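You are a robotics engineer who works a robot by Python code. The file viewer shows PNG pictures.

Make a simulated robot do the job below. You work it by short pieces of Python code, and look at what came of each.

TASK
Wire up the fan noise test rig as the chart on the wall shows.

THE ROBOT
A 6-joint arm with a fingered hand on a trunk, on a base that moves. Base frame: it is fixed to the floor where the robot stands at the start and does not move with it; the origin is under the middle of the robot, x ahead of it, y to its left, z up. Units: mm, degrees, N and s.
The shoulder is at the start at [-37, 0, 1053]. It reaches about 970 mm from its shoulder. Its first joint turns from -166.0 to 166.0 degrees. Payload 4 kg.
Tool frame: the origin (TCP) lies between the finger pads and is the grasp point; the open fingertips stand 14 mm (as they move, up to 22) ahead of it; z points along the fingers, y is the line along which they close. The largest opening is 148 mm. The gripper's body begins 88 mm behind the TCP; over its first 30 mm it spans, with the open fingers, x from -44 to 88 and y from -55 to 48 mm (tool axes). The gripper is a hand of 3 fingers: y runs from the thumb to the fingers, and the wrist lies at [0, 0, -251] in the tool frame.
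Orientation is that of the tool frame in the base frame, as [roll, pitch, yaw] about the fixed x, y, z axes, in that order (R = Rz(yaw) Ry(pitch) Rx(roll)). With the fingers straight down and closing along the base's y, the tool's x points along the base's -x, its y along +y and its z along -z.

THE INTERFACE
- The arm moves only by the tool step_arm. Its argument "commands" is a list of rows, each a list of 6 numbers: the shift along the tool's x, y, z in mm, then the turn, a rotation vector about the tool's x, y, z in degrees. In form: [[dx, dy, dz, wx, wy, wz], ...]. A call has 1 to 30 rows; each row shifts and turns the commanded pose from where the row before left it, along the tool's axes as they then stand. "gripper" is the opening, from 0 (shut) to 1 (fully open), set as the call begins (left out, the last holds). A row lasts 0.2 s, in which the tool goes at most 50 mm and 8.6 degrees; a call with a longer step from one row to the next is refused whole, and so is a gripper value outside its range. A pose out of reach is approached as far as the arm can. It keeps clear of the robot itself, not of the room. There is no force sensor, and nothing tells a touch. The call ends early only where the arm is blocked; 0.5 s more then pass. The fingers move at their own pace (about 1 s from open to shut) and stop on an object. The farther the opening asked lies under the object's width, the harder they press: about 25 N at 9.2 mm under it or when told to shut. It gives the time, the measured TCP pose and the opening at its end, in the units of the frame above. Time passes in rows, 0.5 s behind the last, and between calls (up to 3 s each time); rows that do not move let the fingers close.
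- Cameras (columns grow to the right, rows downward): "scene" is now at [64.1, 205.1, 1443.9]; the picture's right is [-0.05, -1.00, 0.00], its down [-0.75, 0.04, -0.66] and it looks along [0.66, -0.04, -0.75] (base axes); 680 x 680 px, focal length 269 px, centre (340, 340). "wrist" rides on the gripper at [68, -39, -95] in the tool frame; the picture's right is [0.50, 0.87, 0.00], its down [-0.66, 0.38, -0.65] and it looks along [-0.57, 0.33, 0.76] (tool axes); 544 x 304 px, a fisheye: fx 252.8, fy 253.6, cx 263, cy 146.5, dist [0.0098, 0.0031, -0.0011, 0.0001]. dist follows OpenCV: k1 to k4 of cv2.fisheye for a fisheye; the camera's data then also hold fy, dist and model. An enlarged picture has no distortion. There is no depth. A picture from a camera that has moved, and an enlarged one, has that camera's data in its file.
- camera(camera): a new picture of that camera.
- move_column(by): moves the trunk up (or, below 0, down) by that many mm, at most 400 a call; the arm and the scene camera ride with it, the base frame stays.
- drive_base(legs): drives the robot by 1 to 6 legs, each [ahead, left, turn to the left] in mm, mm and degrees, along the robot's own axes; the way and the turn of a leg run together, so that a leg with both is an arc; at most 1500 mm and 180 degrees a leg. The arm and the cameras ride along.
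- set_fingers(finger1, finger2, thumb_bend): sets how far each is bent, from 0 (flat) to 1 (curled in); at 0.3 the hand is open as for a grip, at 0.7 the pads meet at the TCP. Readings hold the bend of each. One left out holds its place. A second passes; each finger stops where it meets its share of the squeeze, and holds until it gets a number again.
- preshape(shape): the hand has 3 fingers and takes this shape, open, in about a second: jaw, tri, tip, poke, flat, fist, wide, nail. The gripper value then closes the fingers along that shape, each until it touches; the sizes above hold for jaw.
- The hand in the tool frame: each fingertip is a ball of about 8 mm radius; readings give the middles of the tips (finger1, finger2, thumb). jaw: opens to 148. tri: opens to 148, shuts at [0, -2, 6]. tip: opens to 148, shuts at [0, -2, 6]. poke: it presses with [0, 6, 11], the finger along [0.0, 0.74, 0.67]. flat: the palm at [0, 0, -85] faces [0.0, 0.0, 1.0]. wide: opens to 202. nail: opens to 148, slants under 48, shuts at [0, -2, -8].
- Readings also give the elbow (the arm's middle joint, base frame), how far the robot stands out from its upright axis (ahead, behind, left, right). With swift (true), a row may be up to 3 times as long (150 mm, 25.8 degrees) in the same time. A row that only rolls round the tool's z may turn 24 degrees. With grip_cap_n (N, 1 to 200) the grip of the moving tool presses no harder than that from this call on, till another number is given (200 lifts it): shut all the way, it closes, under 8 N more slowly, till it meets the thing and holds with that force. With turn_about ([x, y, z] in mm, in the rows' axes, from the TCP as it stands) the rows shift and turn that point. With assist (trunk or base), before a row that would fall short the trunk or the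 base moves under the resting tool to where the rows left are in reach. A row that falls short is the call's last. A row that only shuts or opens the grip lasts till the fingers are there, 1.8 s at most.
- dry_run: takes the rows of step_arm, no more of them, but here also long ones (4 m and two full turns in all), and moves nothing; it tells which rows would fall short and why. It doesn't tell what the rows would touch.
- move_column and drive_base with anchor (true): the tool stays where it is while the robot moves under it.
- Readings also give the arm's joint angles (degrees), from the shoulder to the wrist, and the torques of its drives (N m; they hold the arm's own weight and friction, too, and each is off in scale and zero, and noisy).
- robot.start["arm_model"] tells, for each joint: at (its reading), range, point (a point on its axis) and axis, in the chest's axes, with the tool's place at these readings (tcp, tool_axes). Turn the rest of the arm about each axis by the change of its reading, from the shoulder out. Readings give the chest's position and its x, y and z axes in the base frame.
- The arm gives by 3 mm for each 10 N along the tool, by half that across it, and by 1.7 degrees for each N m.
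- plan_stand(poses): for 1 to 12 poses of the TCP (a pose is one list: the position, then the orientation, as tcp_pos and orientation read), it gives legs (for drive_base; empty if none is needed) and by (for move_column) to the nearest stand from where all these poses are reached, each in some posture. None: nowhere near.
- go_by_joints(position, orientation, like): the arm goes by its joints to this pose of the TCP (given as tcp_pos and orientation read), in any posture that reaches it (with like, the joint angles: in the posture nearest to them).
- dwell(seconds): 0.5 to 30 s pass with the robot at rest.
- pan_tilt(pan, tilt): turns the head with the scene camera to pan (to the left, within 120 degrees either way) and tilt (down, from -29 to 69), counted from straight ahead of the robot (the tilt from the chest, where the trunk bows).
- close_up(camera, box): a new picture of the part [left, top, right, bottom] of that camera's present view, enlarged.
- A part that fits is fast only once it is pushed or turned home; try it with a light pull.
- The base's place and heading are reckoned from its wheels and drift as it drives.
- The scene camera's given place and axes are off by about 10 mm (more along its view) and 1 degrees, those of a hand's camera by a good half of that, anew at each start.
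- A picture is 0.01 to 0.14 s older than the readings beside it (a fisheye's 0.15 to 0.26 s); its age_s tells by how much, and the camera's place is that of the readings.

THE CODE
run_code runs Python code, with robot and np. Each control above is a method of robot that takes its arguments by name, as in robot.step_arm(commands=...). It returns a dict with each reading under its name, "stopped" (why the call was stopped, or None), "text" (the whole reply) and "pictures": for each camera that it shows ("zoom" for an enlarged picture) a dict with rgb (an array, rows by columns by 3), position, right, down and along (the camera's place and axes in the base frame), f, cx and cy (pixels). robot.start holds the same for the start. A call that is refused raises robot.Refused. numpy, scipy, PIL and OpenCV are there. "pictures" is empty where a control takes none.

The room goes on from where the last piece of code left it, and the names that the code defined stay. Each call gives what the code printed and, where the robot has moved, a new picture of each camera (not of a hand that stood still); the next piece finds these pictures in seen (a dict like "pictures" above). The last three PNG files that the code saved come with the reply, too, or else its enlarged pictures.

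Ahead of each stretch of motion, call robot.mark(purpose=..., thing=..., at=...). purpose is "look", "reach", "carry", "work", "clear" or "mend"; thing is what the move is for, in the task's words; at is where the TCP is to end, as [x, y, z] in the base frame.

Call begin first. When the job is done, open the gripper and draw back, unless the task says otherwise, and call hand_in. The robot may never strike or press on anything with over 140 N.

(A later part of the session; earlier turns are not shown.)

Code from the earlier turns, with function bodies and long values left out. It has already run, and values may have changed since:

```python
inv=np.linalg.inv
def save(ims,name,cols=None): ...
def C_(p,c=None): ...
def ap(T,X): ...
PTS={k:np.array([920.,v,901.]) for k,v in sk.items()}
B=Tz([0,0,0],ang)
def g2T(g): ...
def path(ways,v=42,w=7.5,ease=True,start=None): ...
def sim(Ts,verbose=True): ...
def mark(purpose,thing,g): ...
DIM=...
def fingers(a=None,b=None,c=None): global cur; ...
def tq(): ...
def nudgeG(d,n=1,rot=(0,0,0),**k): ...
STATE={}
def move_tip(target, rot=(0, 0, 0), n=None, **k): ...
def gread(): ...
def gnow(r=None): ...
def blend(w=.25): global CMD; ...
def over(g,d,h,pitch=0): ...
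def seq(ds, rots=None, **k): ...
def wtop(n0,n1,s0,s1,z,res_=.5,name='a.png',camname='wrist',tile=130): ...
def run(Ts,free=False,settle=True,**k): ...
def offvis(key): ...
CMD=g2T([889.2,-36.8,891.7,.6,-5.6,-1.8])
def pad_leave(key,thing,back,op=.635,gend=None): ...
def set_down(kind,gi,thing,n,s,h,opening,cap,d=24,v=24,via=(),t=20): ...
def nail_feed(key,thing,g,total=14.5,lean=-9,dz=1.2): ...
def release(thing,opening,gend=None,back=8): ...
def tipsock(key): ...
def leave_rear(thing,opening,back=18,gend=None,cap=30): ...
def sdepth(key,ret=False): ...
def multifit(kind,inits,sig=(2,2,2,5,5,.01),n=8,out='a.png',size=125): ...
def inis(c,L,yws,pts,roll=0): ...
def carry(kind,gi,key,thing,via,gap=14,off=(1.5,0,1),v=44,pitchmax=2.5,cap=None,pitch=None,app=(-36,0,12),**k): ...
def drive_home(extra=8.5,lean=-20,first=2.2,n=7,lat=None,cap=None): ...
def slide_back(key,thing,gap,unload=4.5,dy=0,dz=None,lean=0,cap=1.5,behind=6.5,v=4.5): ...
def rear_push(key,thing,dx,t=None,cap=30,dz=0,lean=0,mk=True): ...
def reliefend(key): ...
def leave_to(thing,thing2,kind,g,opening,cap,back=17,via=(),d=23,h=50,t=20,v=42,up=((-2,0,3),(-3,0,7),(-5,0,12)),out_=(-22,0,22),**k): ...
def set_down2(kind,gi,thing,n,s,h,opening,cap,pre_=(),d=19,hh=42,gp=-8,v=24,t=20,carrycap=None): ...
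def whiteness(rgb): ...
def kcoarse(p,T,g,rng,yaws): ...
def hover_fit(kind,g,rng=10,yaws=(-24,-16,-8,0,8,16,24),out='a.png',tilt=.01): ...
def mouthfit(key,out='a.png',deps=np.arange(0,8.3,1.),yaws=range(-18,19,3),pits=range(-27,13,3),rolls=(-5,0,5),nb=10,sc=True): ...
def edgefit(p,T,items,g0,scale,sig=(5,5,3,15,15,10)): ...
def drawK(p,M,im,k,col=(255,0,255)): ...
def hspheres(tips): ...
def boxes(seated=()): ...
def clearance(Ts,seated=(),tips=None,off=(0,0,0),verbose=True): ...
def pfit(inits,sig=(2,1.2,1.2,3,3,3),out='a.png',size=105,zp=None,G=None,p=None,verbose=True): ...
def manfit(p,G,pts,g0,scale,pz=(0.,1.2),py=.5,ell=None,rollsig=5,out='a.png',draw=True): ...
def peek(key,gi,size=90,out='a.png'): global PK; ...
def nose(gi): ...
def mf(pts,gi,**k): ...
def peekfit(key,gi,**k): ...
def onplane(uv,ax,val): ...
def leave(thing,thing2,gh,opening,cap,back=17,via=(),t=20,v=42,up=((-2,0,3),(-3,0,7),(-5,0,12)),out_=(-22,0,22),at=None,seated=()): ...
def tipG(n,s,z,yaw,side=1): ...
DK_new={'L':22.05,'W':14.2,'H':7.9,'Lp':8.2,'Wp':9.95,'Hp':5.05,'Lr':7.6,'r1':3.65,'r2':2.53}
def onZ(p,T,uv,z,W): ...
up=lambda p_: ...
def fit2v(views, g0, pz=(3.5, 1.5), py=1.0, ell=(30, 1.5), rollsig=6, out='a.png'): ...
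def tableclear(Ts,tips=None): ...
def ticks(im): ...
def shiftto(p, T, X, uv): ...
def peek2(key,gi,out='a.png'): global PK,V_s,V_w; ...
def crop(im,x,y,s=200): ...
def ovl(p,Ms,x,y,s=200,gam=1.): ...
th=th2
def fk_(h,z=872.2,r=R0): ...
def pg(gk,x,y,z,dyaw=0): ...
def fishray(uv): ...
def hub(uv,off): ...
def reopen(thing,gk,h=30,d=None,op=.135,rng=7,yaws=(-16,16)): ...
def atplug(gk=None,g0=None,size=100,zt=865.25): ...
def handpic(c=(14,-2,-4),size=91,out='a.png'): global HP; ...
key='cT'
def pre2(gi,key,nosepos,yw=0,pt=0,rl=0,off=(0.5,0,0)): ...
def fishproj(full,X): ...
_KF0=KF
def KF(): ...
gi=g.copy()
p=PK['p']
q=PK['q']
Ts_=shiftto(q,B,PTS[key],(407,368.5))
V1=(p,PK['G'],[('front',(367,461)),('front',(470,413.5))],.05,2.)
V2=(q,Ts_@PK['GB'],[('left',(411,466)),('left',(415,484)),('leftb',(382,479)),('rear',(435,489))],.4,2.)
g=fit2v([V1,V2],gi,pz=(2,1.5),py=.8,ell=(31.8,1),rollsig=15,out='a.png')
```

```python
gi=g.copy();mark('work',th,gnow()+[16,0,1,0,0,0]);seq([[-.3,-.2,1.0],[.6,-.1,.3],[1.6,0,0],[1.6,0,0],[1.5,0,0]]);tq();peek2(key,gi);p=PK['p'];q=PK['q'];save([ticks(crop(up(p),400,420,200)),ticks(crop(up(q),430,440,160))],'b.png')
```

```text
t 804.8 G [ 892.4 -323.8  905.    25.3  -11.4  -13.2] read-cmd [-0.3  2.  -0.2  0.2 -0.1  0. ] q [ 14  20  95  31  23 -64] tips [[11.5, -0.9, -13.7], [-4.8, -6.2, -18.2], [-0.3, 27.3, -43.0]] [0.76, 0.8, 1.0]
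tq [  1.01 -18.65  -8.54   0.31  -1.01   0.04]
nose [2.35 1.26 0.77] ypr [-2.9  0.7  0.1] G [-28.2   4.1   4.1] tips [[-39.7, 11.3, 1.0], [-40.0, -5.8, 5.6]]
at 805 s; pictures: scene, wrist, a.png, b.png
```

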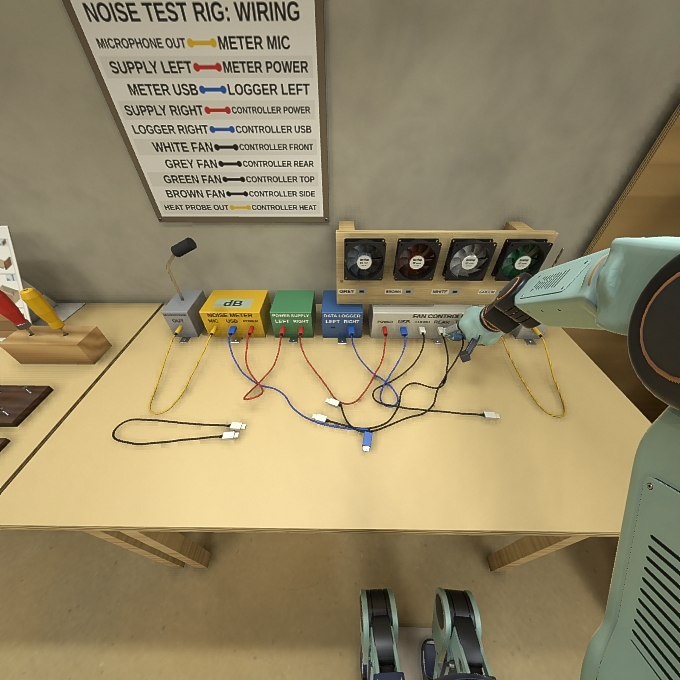

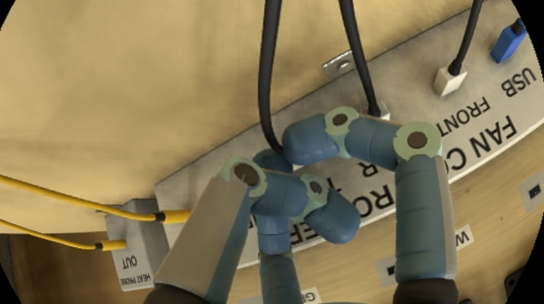

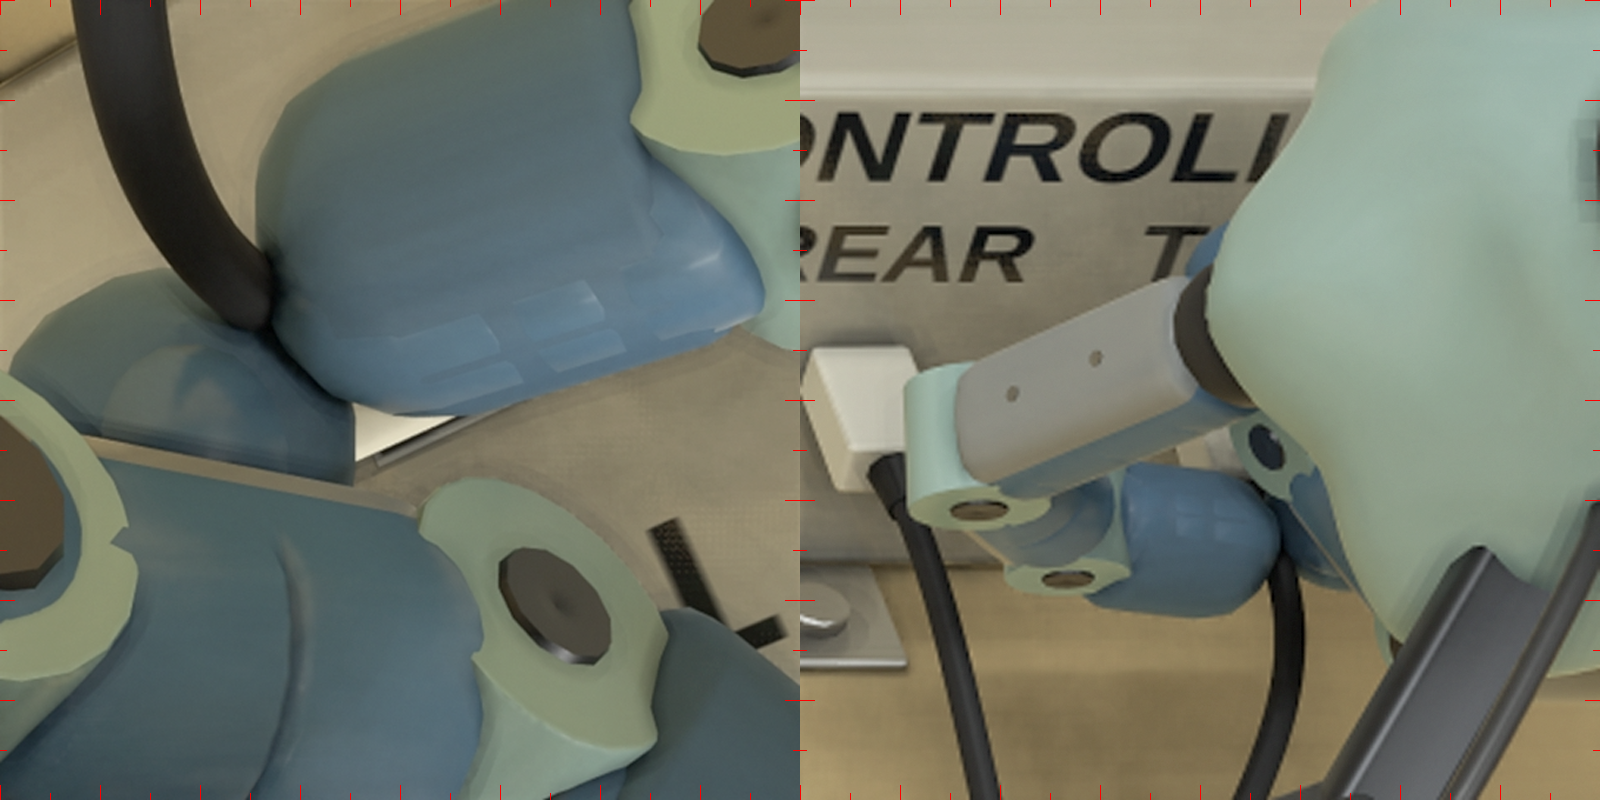

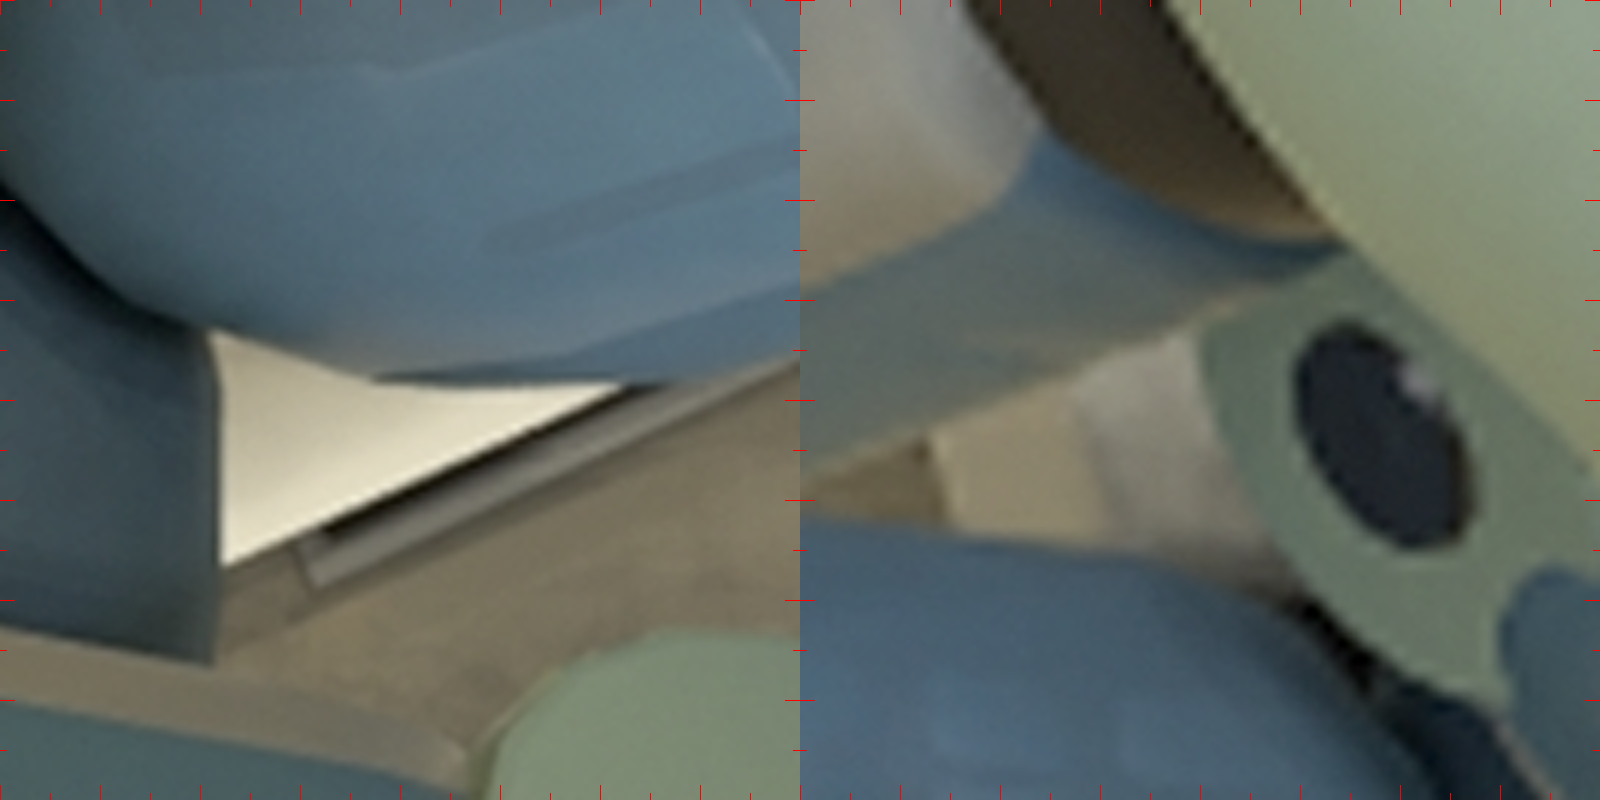

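```python
Ts_=shiftto(q,B,PTS[key],(407,368.5))
V1=(p,PK['G'],[('front',(355.5,461.5)),('front',(456,416))],.05,2.)
V2=(q,Ts_@PK['GB'],[('left',(404,437)),('left',(412,464)),('leftb',(376.4,448)),('leftb',(380,464)),('rtop',(453,480))],.4,2.)
g=fit2v([V1,V2],gi,pz=(2,2),py=1.2,ell=(31.5,1.2),rollsig=15,out='a.png');nose(g);print(ap(STATE['M'],[-21.8,0,0])-PTS[key],onplane((400,441.5),0,0),onplane((355.5,461.5),0,-7))
```

```text
shift [1.53 0.52]
g [ 16.1 -10.6  -9.5 -30.3  16.6   6.5] sd [0.8 0.7 0.5 1.2 1.9 0.9] nose sd [0.88 0.71 0.41] shift [-0.  -0.  -0.1 -0.2] res 4.4 [[-33.5, 7.1, 0.4], [-31.7, -9.8, 5.4]]
nose [ 0.65 -0.94  0.58] ypr [-7.1 -0.1  1.2] G [-28.2   4.1   4.1] tips [[-39.7, 11.3, 1.0], [-40.0, -5.8, 5.6]]
[-29.02   2.78   0.52] [ 0.   -4.01  2.74] [-7.   -5.61  4.14]
at 805 s; pictures: a.png
```

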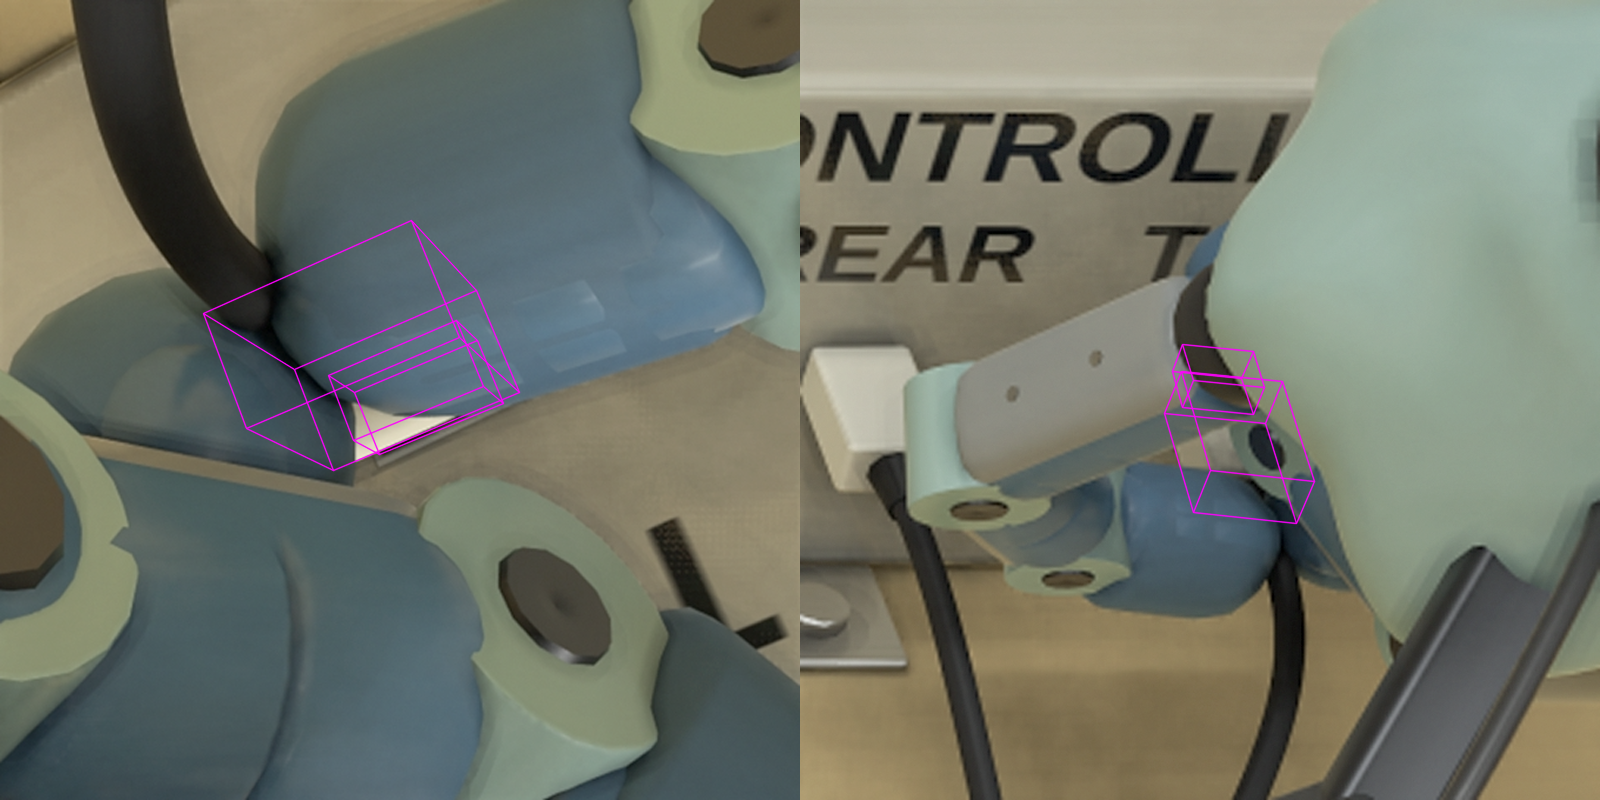

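```python
gi=g.copy();seq([[.8,-1.2,-.3],[1.2,-1.,-.3],[1.5,-.3,0],[1.5,0,0]]);tq();peek2(key,gi);p=PK['p'];q=PK['q'];save([ticks(crop(up(p),400,420,200)),ticks(crop(up(q),430,440,160))],'b.png')
```

```text
t 806.3 G [ 897.4 -326.3  904.4   25.3  -11.4  -13.2] read-cmd [-2.7  1.1 -0.2  0.2 -0.2  0. ] q [ 14  20  94  30  24 -64] tips [[11.5, -0.9, -13.7], [-3.8, -8.6, -21.5], [-0.1, 26.5, -41.2]] [0.76, 0.82, 1.0]
tq [  1.24 -19.87 -10.02   0.48  -1.86   0.06]
nose [ 5.29 -2.73 -0.06] ypr [-7.1 -0.2  1.3] G [-23.6   2.2   3.4] tips [[-35.1, 9.5, 0.3], [-39.4, -7.9, 6.2]]
at 806 s; pictures: scene, wrist, a.png, b.png
```

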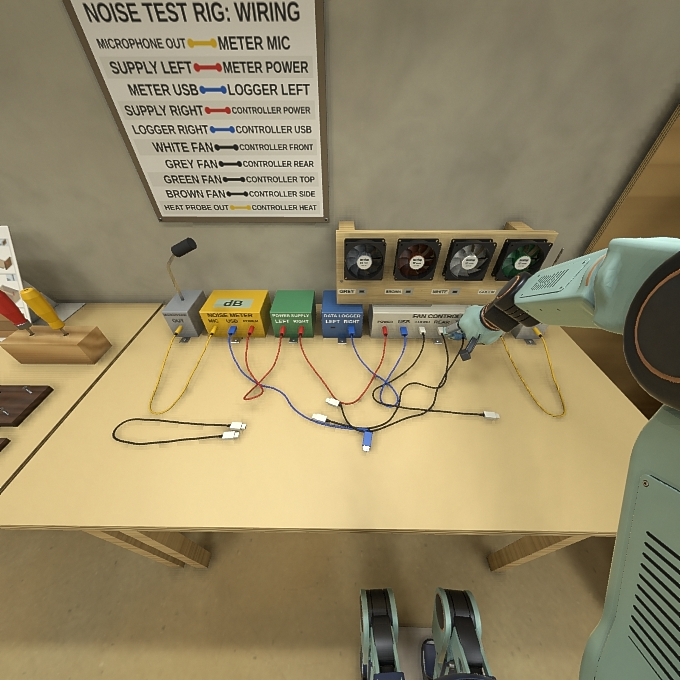

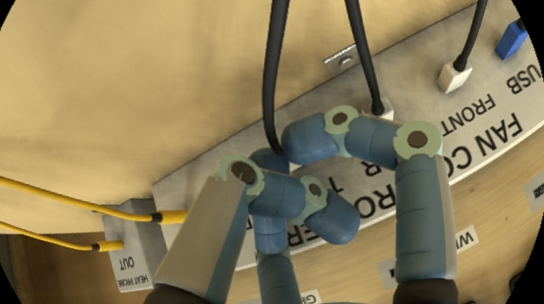

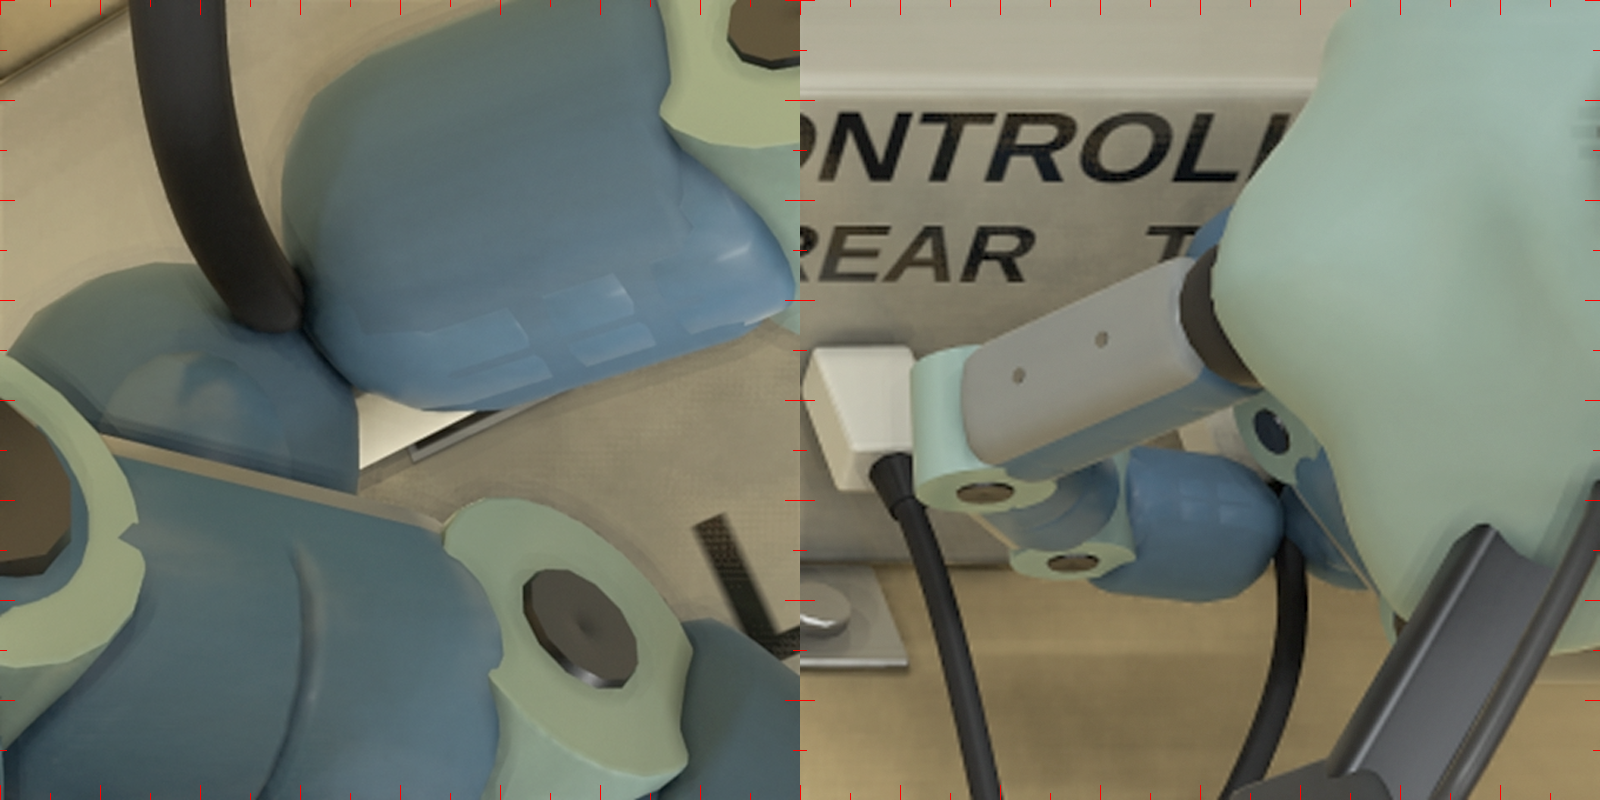

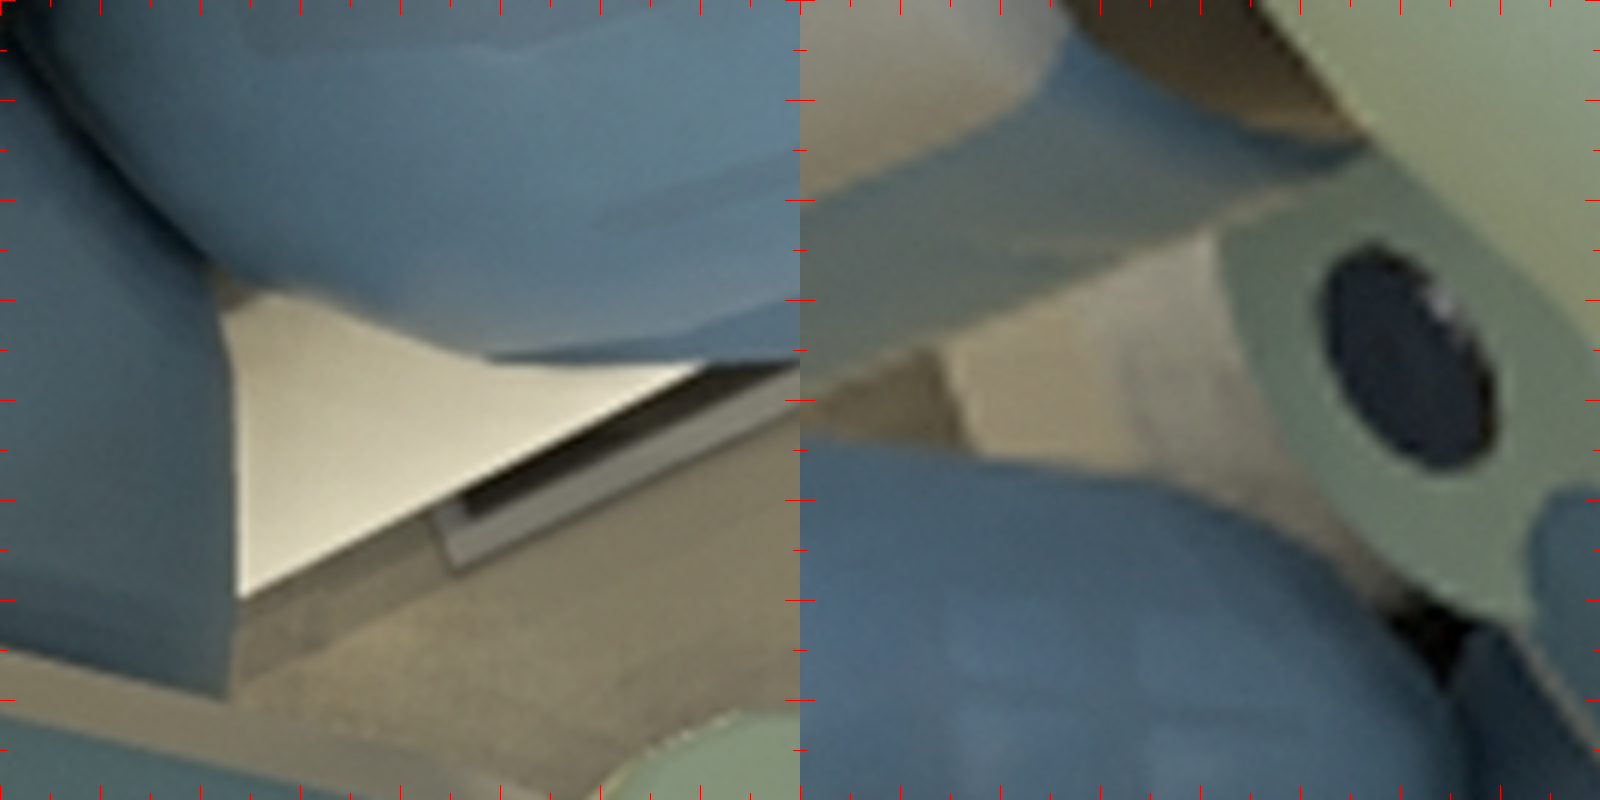

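```python
Ts_=shiftto(q,B,PTS[key],(407,369.5));print(onplane((360,470),0,-8.1),onplane((476,411),0,-8.1),onplane((417.5,450),0,0))
V1=(p,PK['G'],[('front',(360,470)),('front',(476,411)),('rear',(360,394))],.05,2.)
V2=(q,Ts_@PK['GB'],[('left',(404,422)),('left',(416,454)),('leftb',(378,430)),('leftb',(385,450)),('rear',(468,477))],.4,2.)
g=fit2v([V1,V2],gi,pz=(2,3),py=2,ell=(30.5,2),rollsig=15,out='a.png');nose(g);print(ap(STATE['M'],[-21.8,0,0])-PTS[key])
```

```text
shift [1.43 0.66]
[-8.1  -7.61  4.35] [-8.1   1.4   4.12] [ 0.   -5.65  3.13]
g [ 12.3  -8.1  -7.8 -27.3  18.5   3.8] sd [0.6 0.7 0.5 1.1 0.3 0.8] nose sd [0.66 0.69 0.45] shift [ 0.   0.  -0.   0.1] res 0.5 [[-28.2, 8.2, -0.6], [-31.4, -9.7, 4.5]]
nose [ 0.53 -1.46 -0.04] ypr [-4.4  1.9 -2.3] G [-23.6   2.2   3.4] tips [[-35.1, 9.5, 0.3], [-39.4, -7.9, 6.2]]
[-29.27   0.85   0.97]
at 806 s; pictures: a.png
```

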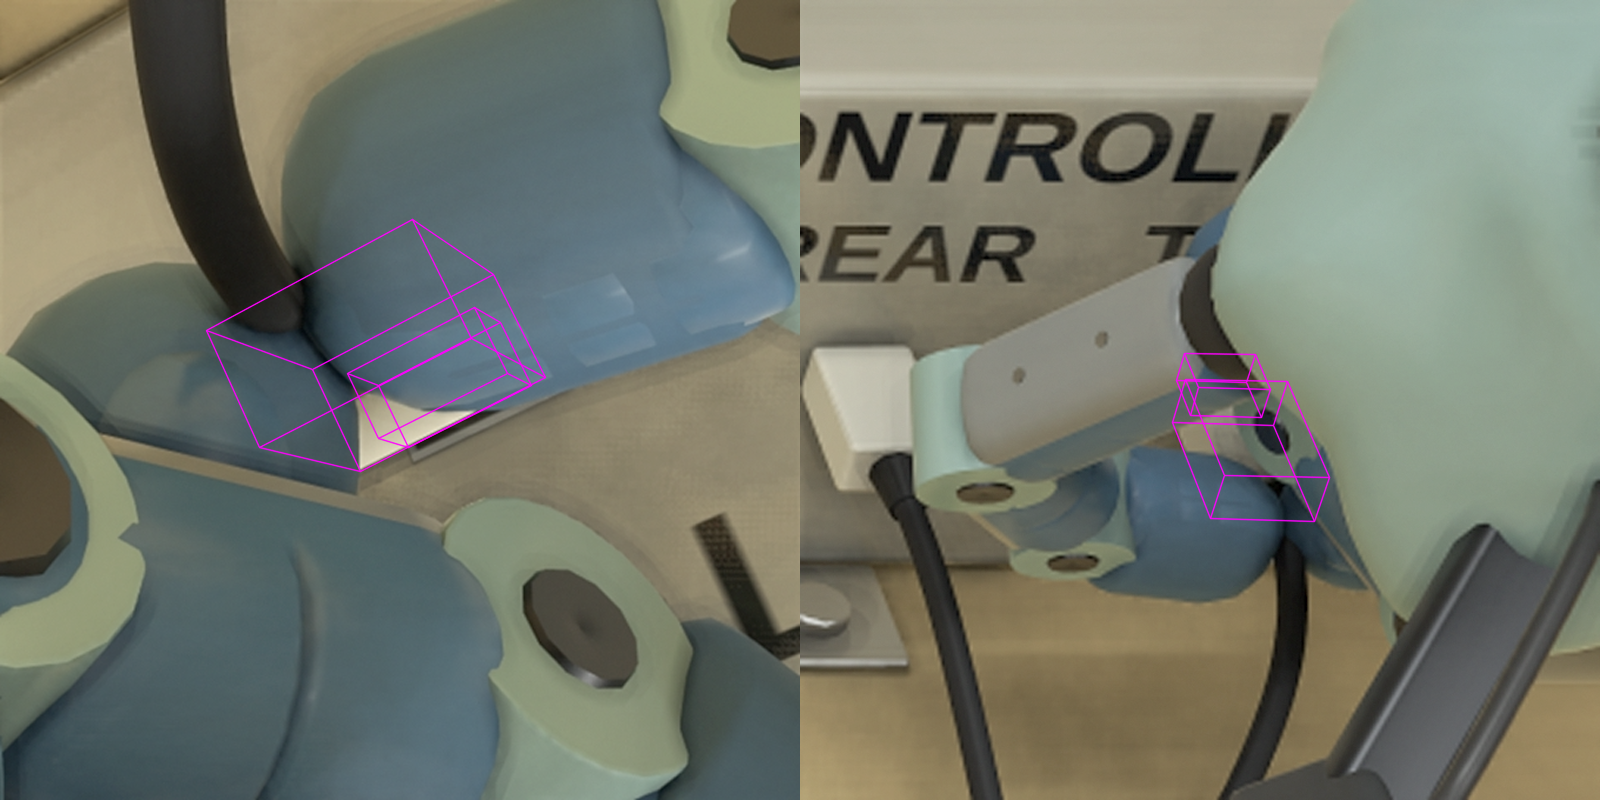

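```python
gi=g.copy();mark('mend',th,gnow()+[-9,2,0,0,0,0]);seq([[-3,0,0],[-3,.3,0],[-2.2,.5,0],[-.8,1.4,0]]);tq();peek2(key,gi);p=PK['p'];q=PK['q'];save([ticks(crop(up(p),400,420,240)),ticks(crop(up(q),430,450,160))],'b.png')
```

```text
t 808.0 G [ 888.4 -324.1  904.4   25.3  -11.4  -13.2] read-cmd [-0.5  0.3 -0.9  0.2 -0.2  0. ] q [ 14  19  96  32  23 -65] tips [[8.7, 2.1, -12.6], [-3.8, -8.6, -21.5], [0.0, 27.1, -42.3]] [0.76, 0.82, 1.0]
tq [  0.66 -18.27  -7.24   0.19  -0.45   0.06]
nose [-7.48 -0.22 -0.61] ypr [-4.5  2.  -2.3] G [-31.6   3.5   2.8] tips [[-39.2, 9.6, 1.0], [-47.4, -6.6, 5.6]]
at 808 s; pictures: scene, wrist, a.png, b.png
```

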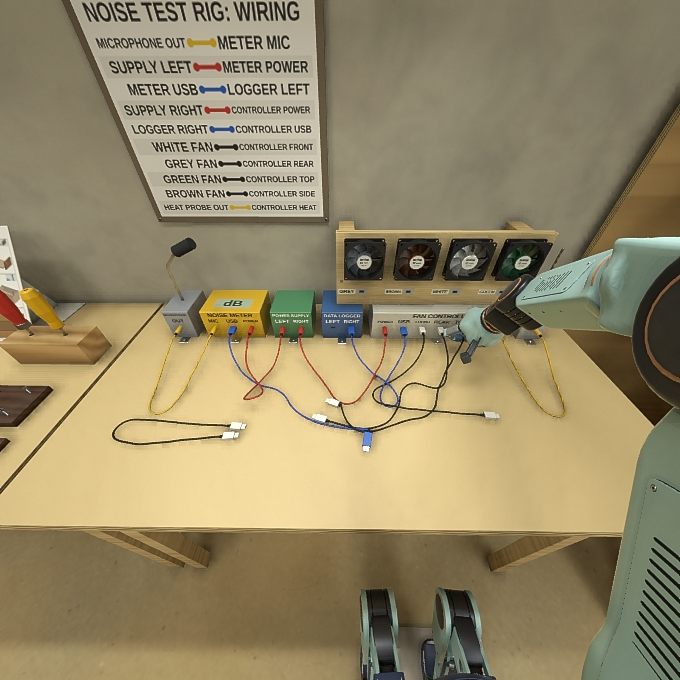

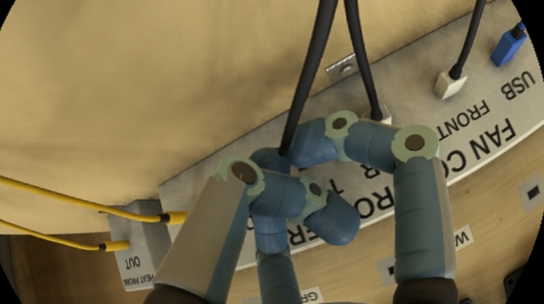

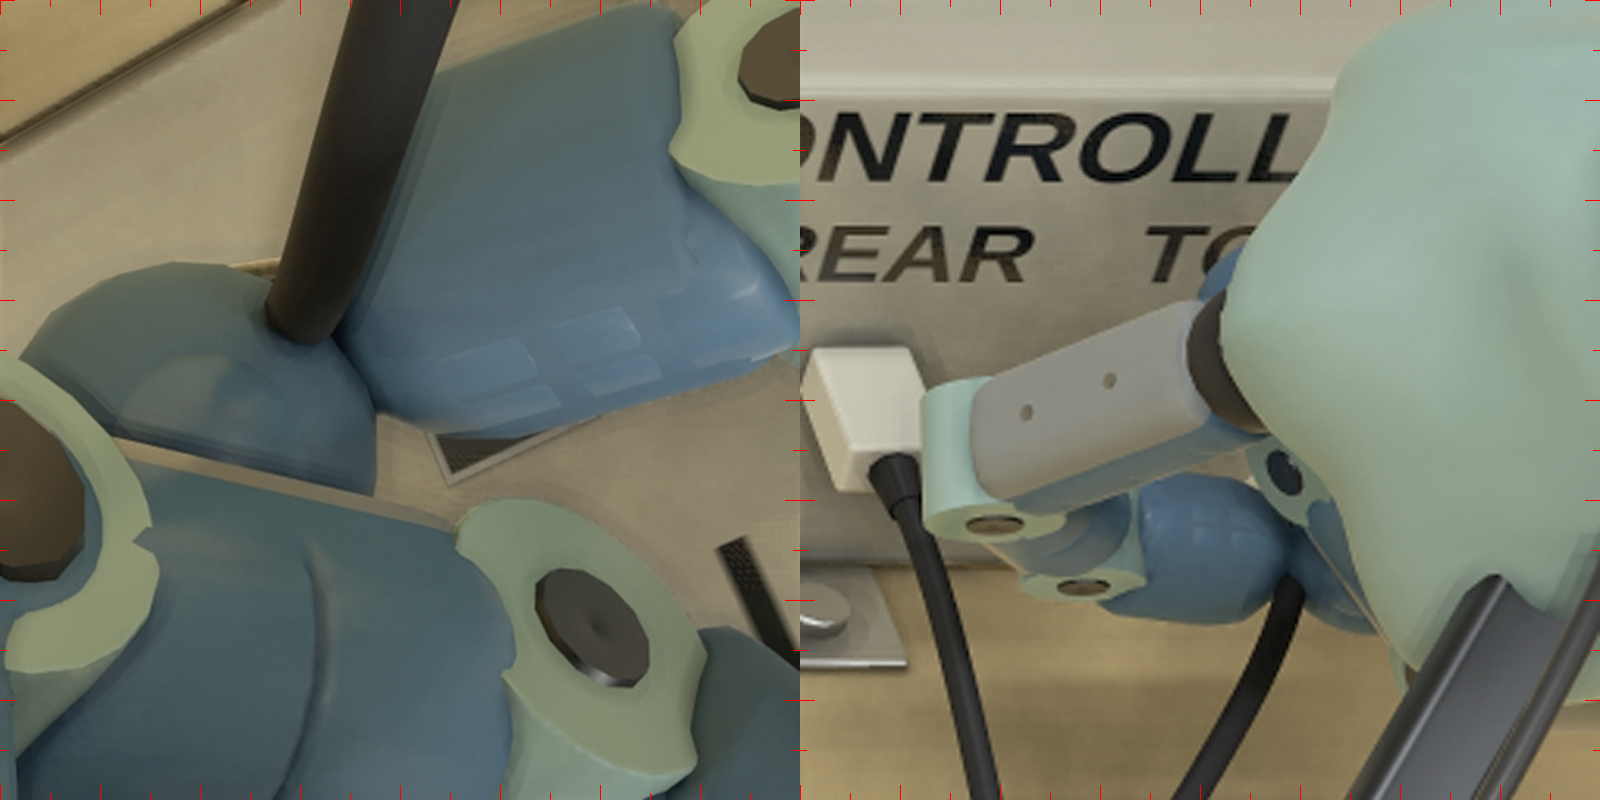

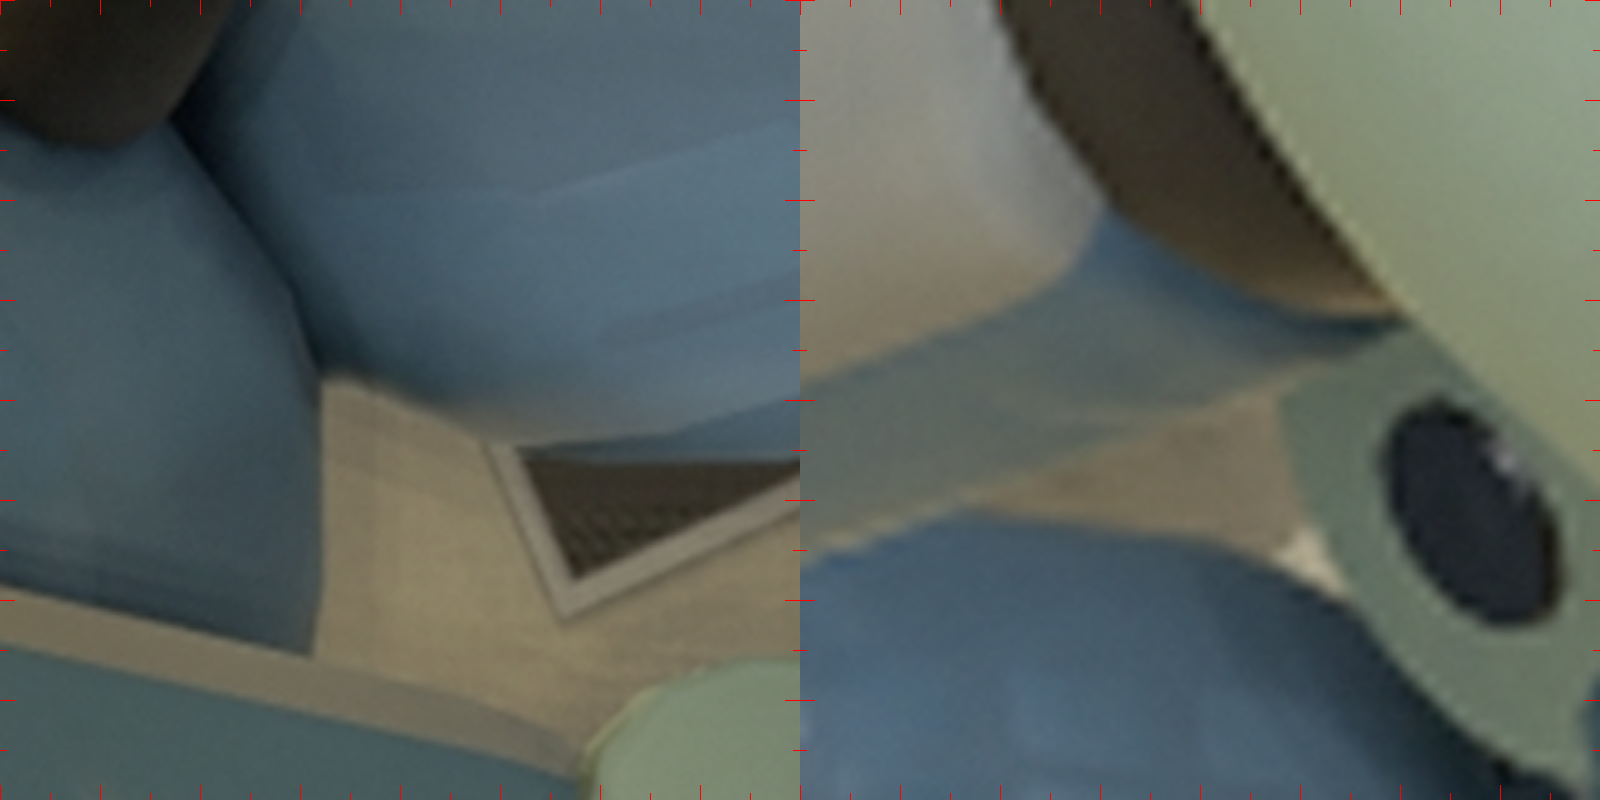

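```python
g0=gnow();gs=np.array([858,-338,871.5,18,0,0]);Ts=path([g0+[-12,-6,-12,-2,4,5],gs+[3,-1,6,0,0,0],gs],v=14,w=7);print(sim(Ts)[0]);clearance(Ts,['cF','cR']);tableclear(Ts)
mark('mend',th,gs);run(Ts,settle=False);tq()
gk=np.array([872,-352,865.25,-30,0,0]);gh=over(gk,24,33);gh[3]=-24
run([CMD,g2T(gs+[0,0,1,0,0,0]),g2T(gs+[0,0,14,0,0,0])]+path([gh],start=gs+[0,0,14,0,0,0],v=14,w=8,ease=False)[1:],gripper=.11,grip_cap_n=30,free=True,settle=False);fingers(None,1.0,None);blend(.3)
DIM['K']=dict(DK_new);gk=hover_fit('K',gk,rng=16,yaws=(-32,32));wtop(780,920,-420,-250,865,res_=.22,name='b.png')
```

```text
sim ok True n 5 end [ 17.  24.  88.  22.  41. -49.   0.] min [ 14.  19.  87.  22.  23. -65.   0.] max [ 17.  24.  96.  31.  42. -48.   0.] min|J6| 23.0 maxstep [1. 2. 4. 4. 7. 7.]
True
{'ctrl': (22.5, 0, 34), 'cR': (13.1, 0, 4), 'cRr': (10.4, 0, 4)}
table clearance 2.5 5 0
t 809.5 G [ 858.  -338.   871.5   18.     0.     0. ] read-cmd [ 0.6  0.9 -1.  -0.   0.1 -0.1] q [ 16  24  88  22  41 -49] tips [[8.1, 0.6, -13.8], [-3.0, -9.2, -20.5], [-0.1, 28.5, -40.8]] [0.76, 0.82, 1.0]
tq [  0.67 -19.41  -6.66   0.26  -0.28   0.06]
t 812.2 G [ 850.9 -340.   898.1  -24.     0.     0. ] read-cmd [-1.   0.  -0.5  0.1  0.1  0.1] q [10 20 91 -4 38 17] tips [[13.7, 8.3, -8.5], [-13.9, 7.3, -7.8], [0.1, -17.5, -7.9]] [0.71, 0.71, 0.59]
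t 813.4 G [ 850.9 -340.   898.1  -24.     0.     0. ] read-cmd [-0.8 -0.3 -0.6  0.2  0.1 -0. ] q [10 20 91 -4 38 17] tips [[13.7, 8.3, -8.5], [-13.9, 7.3, -7.8], [-0.2, 27.6, -38.1]] [0.71, 0.71, 1.0]
tips in G [[2.7, 13.7, -0.6], [2.0, -13.9, -1.6], [10.7, -0.2, 33.8]]
K [ 881.5 -343.5  864.4  -36.4    0.     0. ] score 5.9 table by vision 860.4
px->n=920-0.22*y, s=-250-0.22*x
at 813 s; pictures: scene, wrist, a.png, b.png
```

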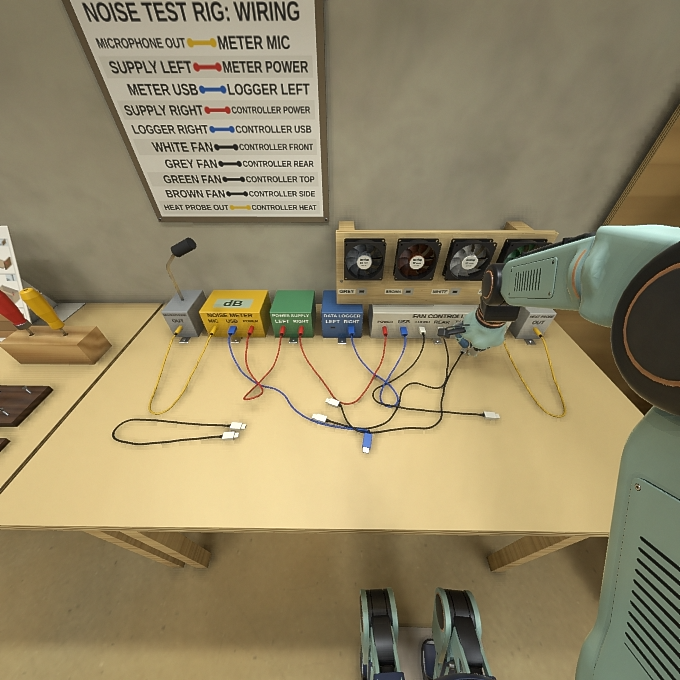

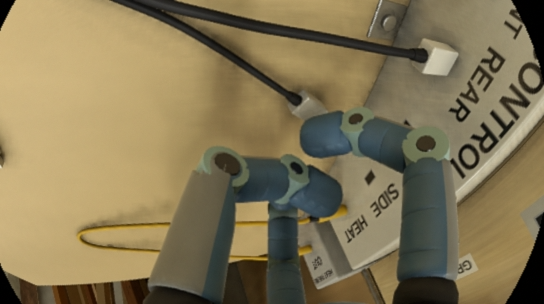

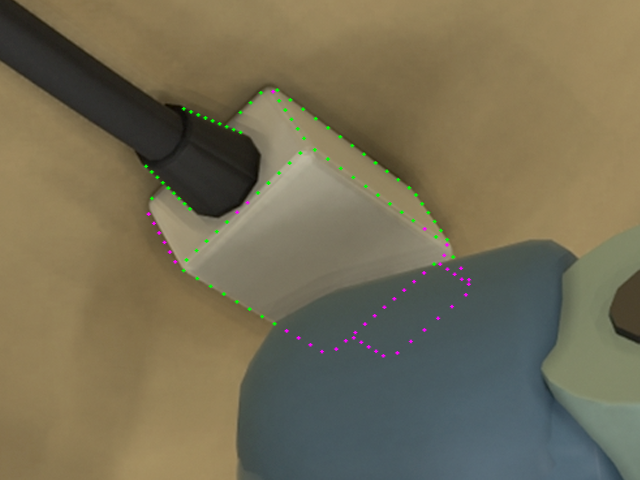

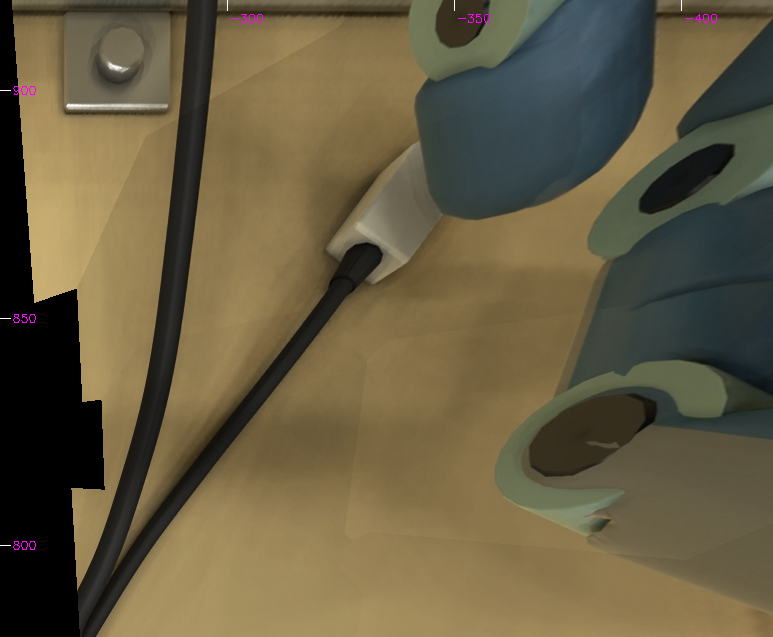

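```python
def hspheres(tips):
    S=[]
    for i in(0,1):
        e=np.array([.866*(1 if i==0 else -1),.5,0]);t=np.array(tips[i],float);r=t@e;lat=(t-r*e)*[1,1,0]
        f=np.clip((17.7-r)/10,-1,1.5);dip=(44.6-7.3*f)*e+[0,0,-26.5-.4*f]+lat*.75;pip=(59.8-4*f)*e+[0,0,-49+2*f]+lat*.5;b=44*e+[0,0,-84.4]
        for a,rr in((0,8.8),(.2,10.3),(.4,11),(.7,11.5),(1,11.5)):S.append((*(t+a*(dip-t)),rr))
        for a in np.linspace(.2,1,5):S.append((*(dip+a*(pip-dip)),12))
        for a in np.linspace(.2,1,5):S.append((*(pip+a*(b-pip)),12))
    P=np.array([[0,-38,-88],[0,-26,-39],[0,6.6,-33],[0,26,-40]])
    for a,b,r in zip(P,P[1:],(13.5,12,11)):
        for f in np.linspace(0,1,5):S.append((*(a+f*(b-a)),r))
    return np.array(S)
gk=np.array([882,-343.2,865.25,-36.4,0,0]);W=[pg(gk,-32,0,880,-4),pg(gk,-31,0,870.3,-4),pg(gk,-25,0,869.9,-3)]
Ts=path(W[:2],v=10,w=7)+path(W[2:],start=W[1],v=3,ease=False)[1:];print(sim(Ts)[0]);clearance(Ts,['cF','cR']);tq()
```

```text
sim ok True n 8 end [  6.  24.  88. -15.  40.  43.   0.] min [  6.  20.  88. -16.  38.  17.   0.] max [10. 24. 91. -4. 41. 45.  0.] min|J6| 38.0 maxstep [ 2.  1.  1.  5.  1. 11.]
True
{'cR': (-1.0, 5, 8), 'cRr': (2.9, 5, 8), 'ctrl': (6.7, 8, 9)}
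tq [  0.57 -18.59  -7.25  -0.03  -0.36   0.08]
at 813 s; pictures: none, as the robot has not moved
```

```python
W=[pg(gk,-33,0,881,-9),pg(gk,-32,0,870.3,-9),pg(gk,-24.8,-.3,869.9,-8)]
Ts=path(W[:2],v=10,w=7)+path(W[2:],start=W[1],v=3,ease=False)[1:];print(sim(Ts)[0]);clearance(Ts,['cF','cR'])
mark('mend',th,W[-1]);run(Ts,grip_cap_n=8);tq();gi=atplug(g0=[27.5,1,0,4,0,0],zt=gread()[2]-4.8)
```

```text
sim ok True n 9 end [  6.  25.  87. -17.  42.  50.   0.] min [  5.  20.  87. -18.  38.  17.   0.] max [10. 25. 91. -4. 43. 52.  0.] min|J6| 38.0 maxstep [ 2.  1.  1.  4.  2. 11.]
True
{'cR': (1.4, 6, 8), 'cRr': (5.6, 6, 8), 'ctrl': (3.9, 9, 9)}
t 816.1 G [ 861.9 -328.7  869.9  -44.4    0.     0. ] read-cmd [-0.5 -0.4  0.8  0.1  0.   0.1] q [  6  25  87 -17  42  50] tips [[13.7, 8.3, -8.5], [-13.9, 7.3, -7.8], [0.0, 26.9, -41.1]] [0.71, 0.71, 1.0]
tq [  0.4  -20.14  -6.91  -0.14  -0.23   0.04]
expect [27.5  1.  -4.8  4.   0.   0. ] read [ 861.3 -329.1  870.7  -44.3   -0.     0.1]
4.04 [24.6  1.  -4.   2.1  0.   0. ] [[-21.4, 13.5, 3.4], [-23.1, -14.1, 2.4]]
3.97 [26.2  3.4 -5.   7.9  0.   0. ] [[-21.9, 13.4, 4.4], [-26.4, -13.8, 3.4]]
3.96 [25.9  3.6 -4.8  7.8  0.   0. ] [[-21.6, 13.1, 4.2], [-26.0, -14.1, 3.2]]
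3.93 [24.9  0.5 -4.3  1.5  0.   0. ] [[-21.8, 13.8, 3.7], [-23.3, -13.8, 2.7]]
at bench height [25.6  0.4 -4.6  2.1  0.   0. ] [[-22.4, 14.1, 4.0], [-24.1, -13.5, 3.0]] joint in G [-4.1 -0.7 -4.6]
at 816 s; pictures: scene, wrist, a.png
```

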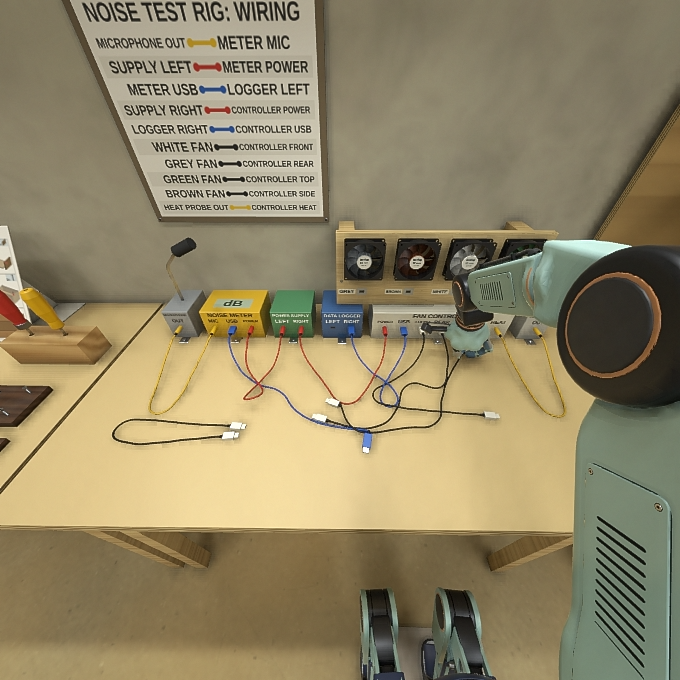

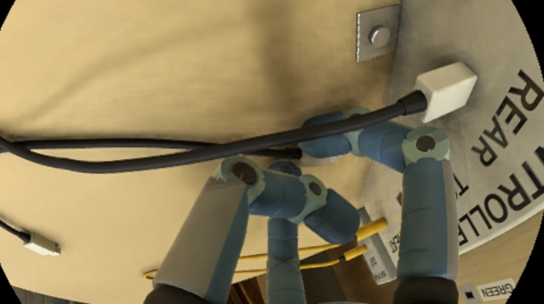

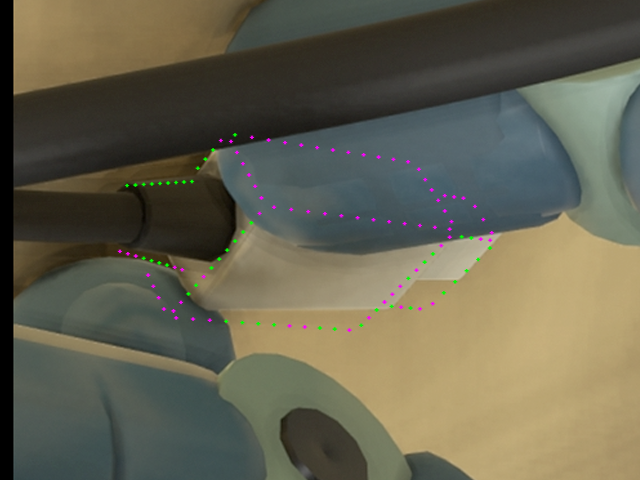

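```python
nudgeG([-1.3,0,-.2],rot=(0,0,2));fingers(.955,None,.955);tq();handpic()
```

```text
t 817.2 G [ 860.9 -327.8  869.7  -42.4   -0.    -0. ] read-cmd [-0.2 -0.7  1.3  0.2  0.1  0.2] q [  6  24  88 -16  41  47] tips [[13.7, 8.3, -8.5], [-13.9, 7.3, -7.8], [0.2, 26.6, -42.5]] [0.71, 0.71, 1.0]
t 818.5 G [ 860.9 -327.8  869.7  -42.4   -0.    -0. ] read-cmd [-0.2  0.   1.4  0.1  0.1  0.2] q [  6  24  88 -16  41  47] tips [[13.5, 7.3, -7.1], [-14.1, 6.3, -8.1], [0.0, 26.7, -41.0]] [0.71, 0.71, 1.0]
tips in G [[2.2, 13.5, -2.3], [0.9, -14.1, -1.7], [8.8, 0.0, 36.2]]
tq [  0.18 -18.03  -5.78   0.02   0.08   0.04]
at 818 s; pictures: scene, wrist, a.png
```

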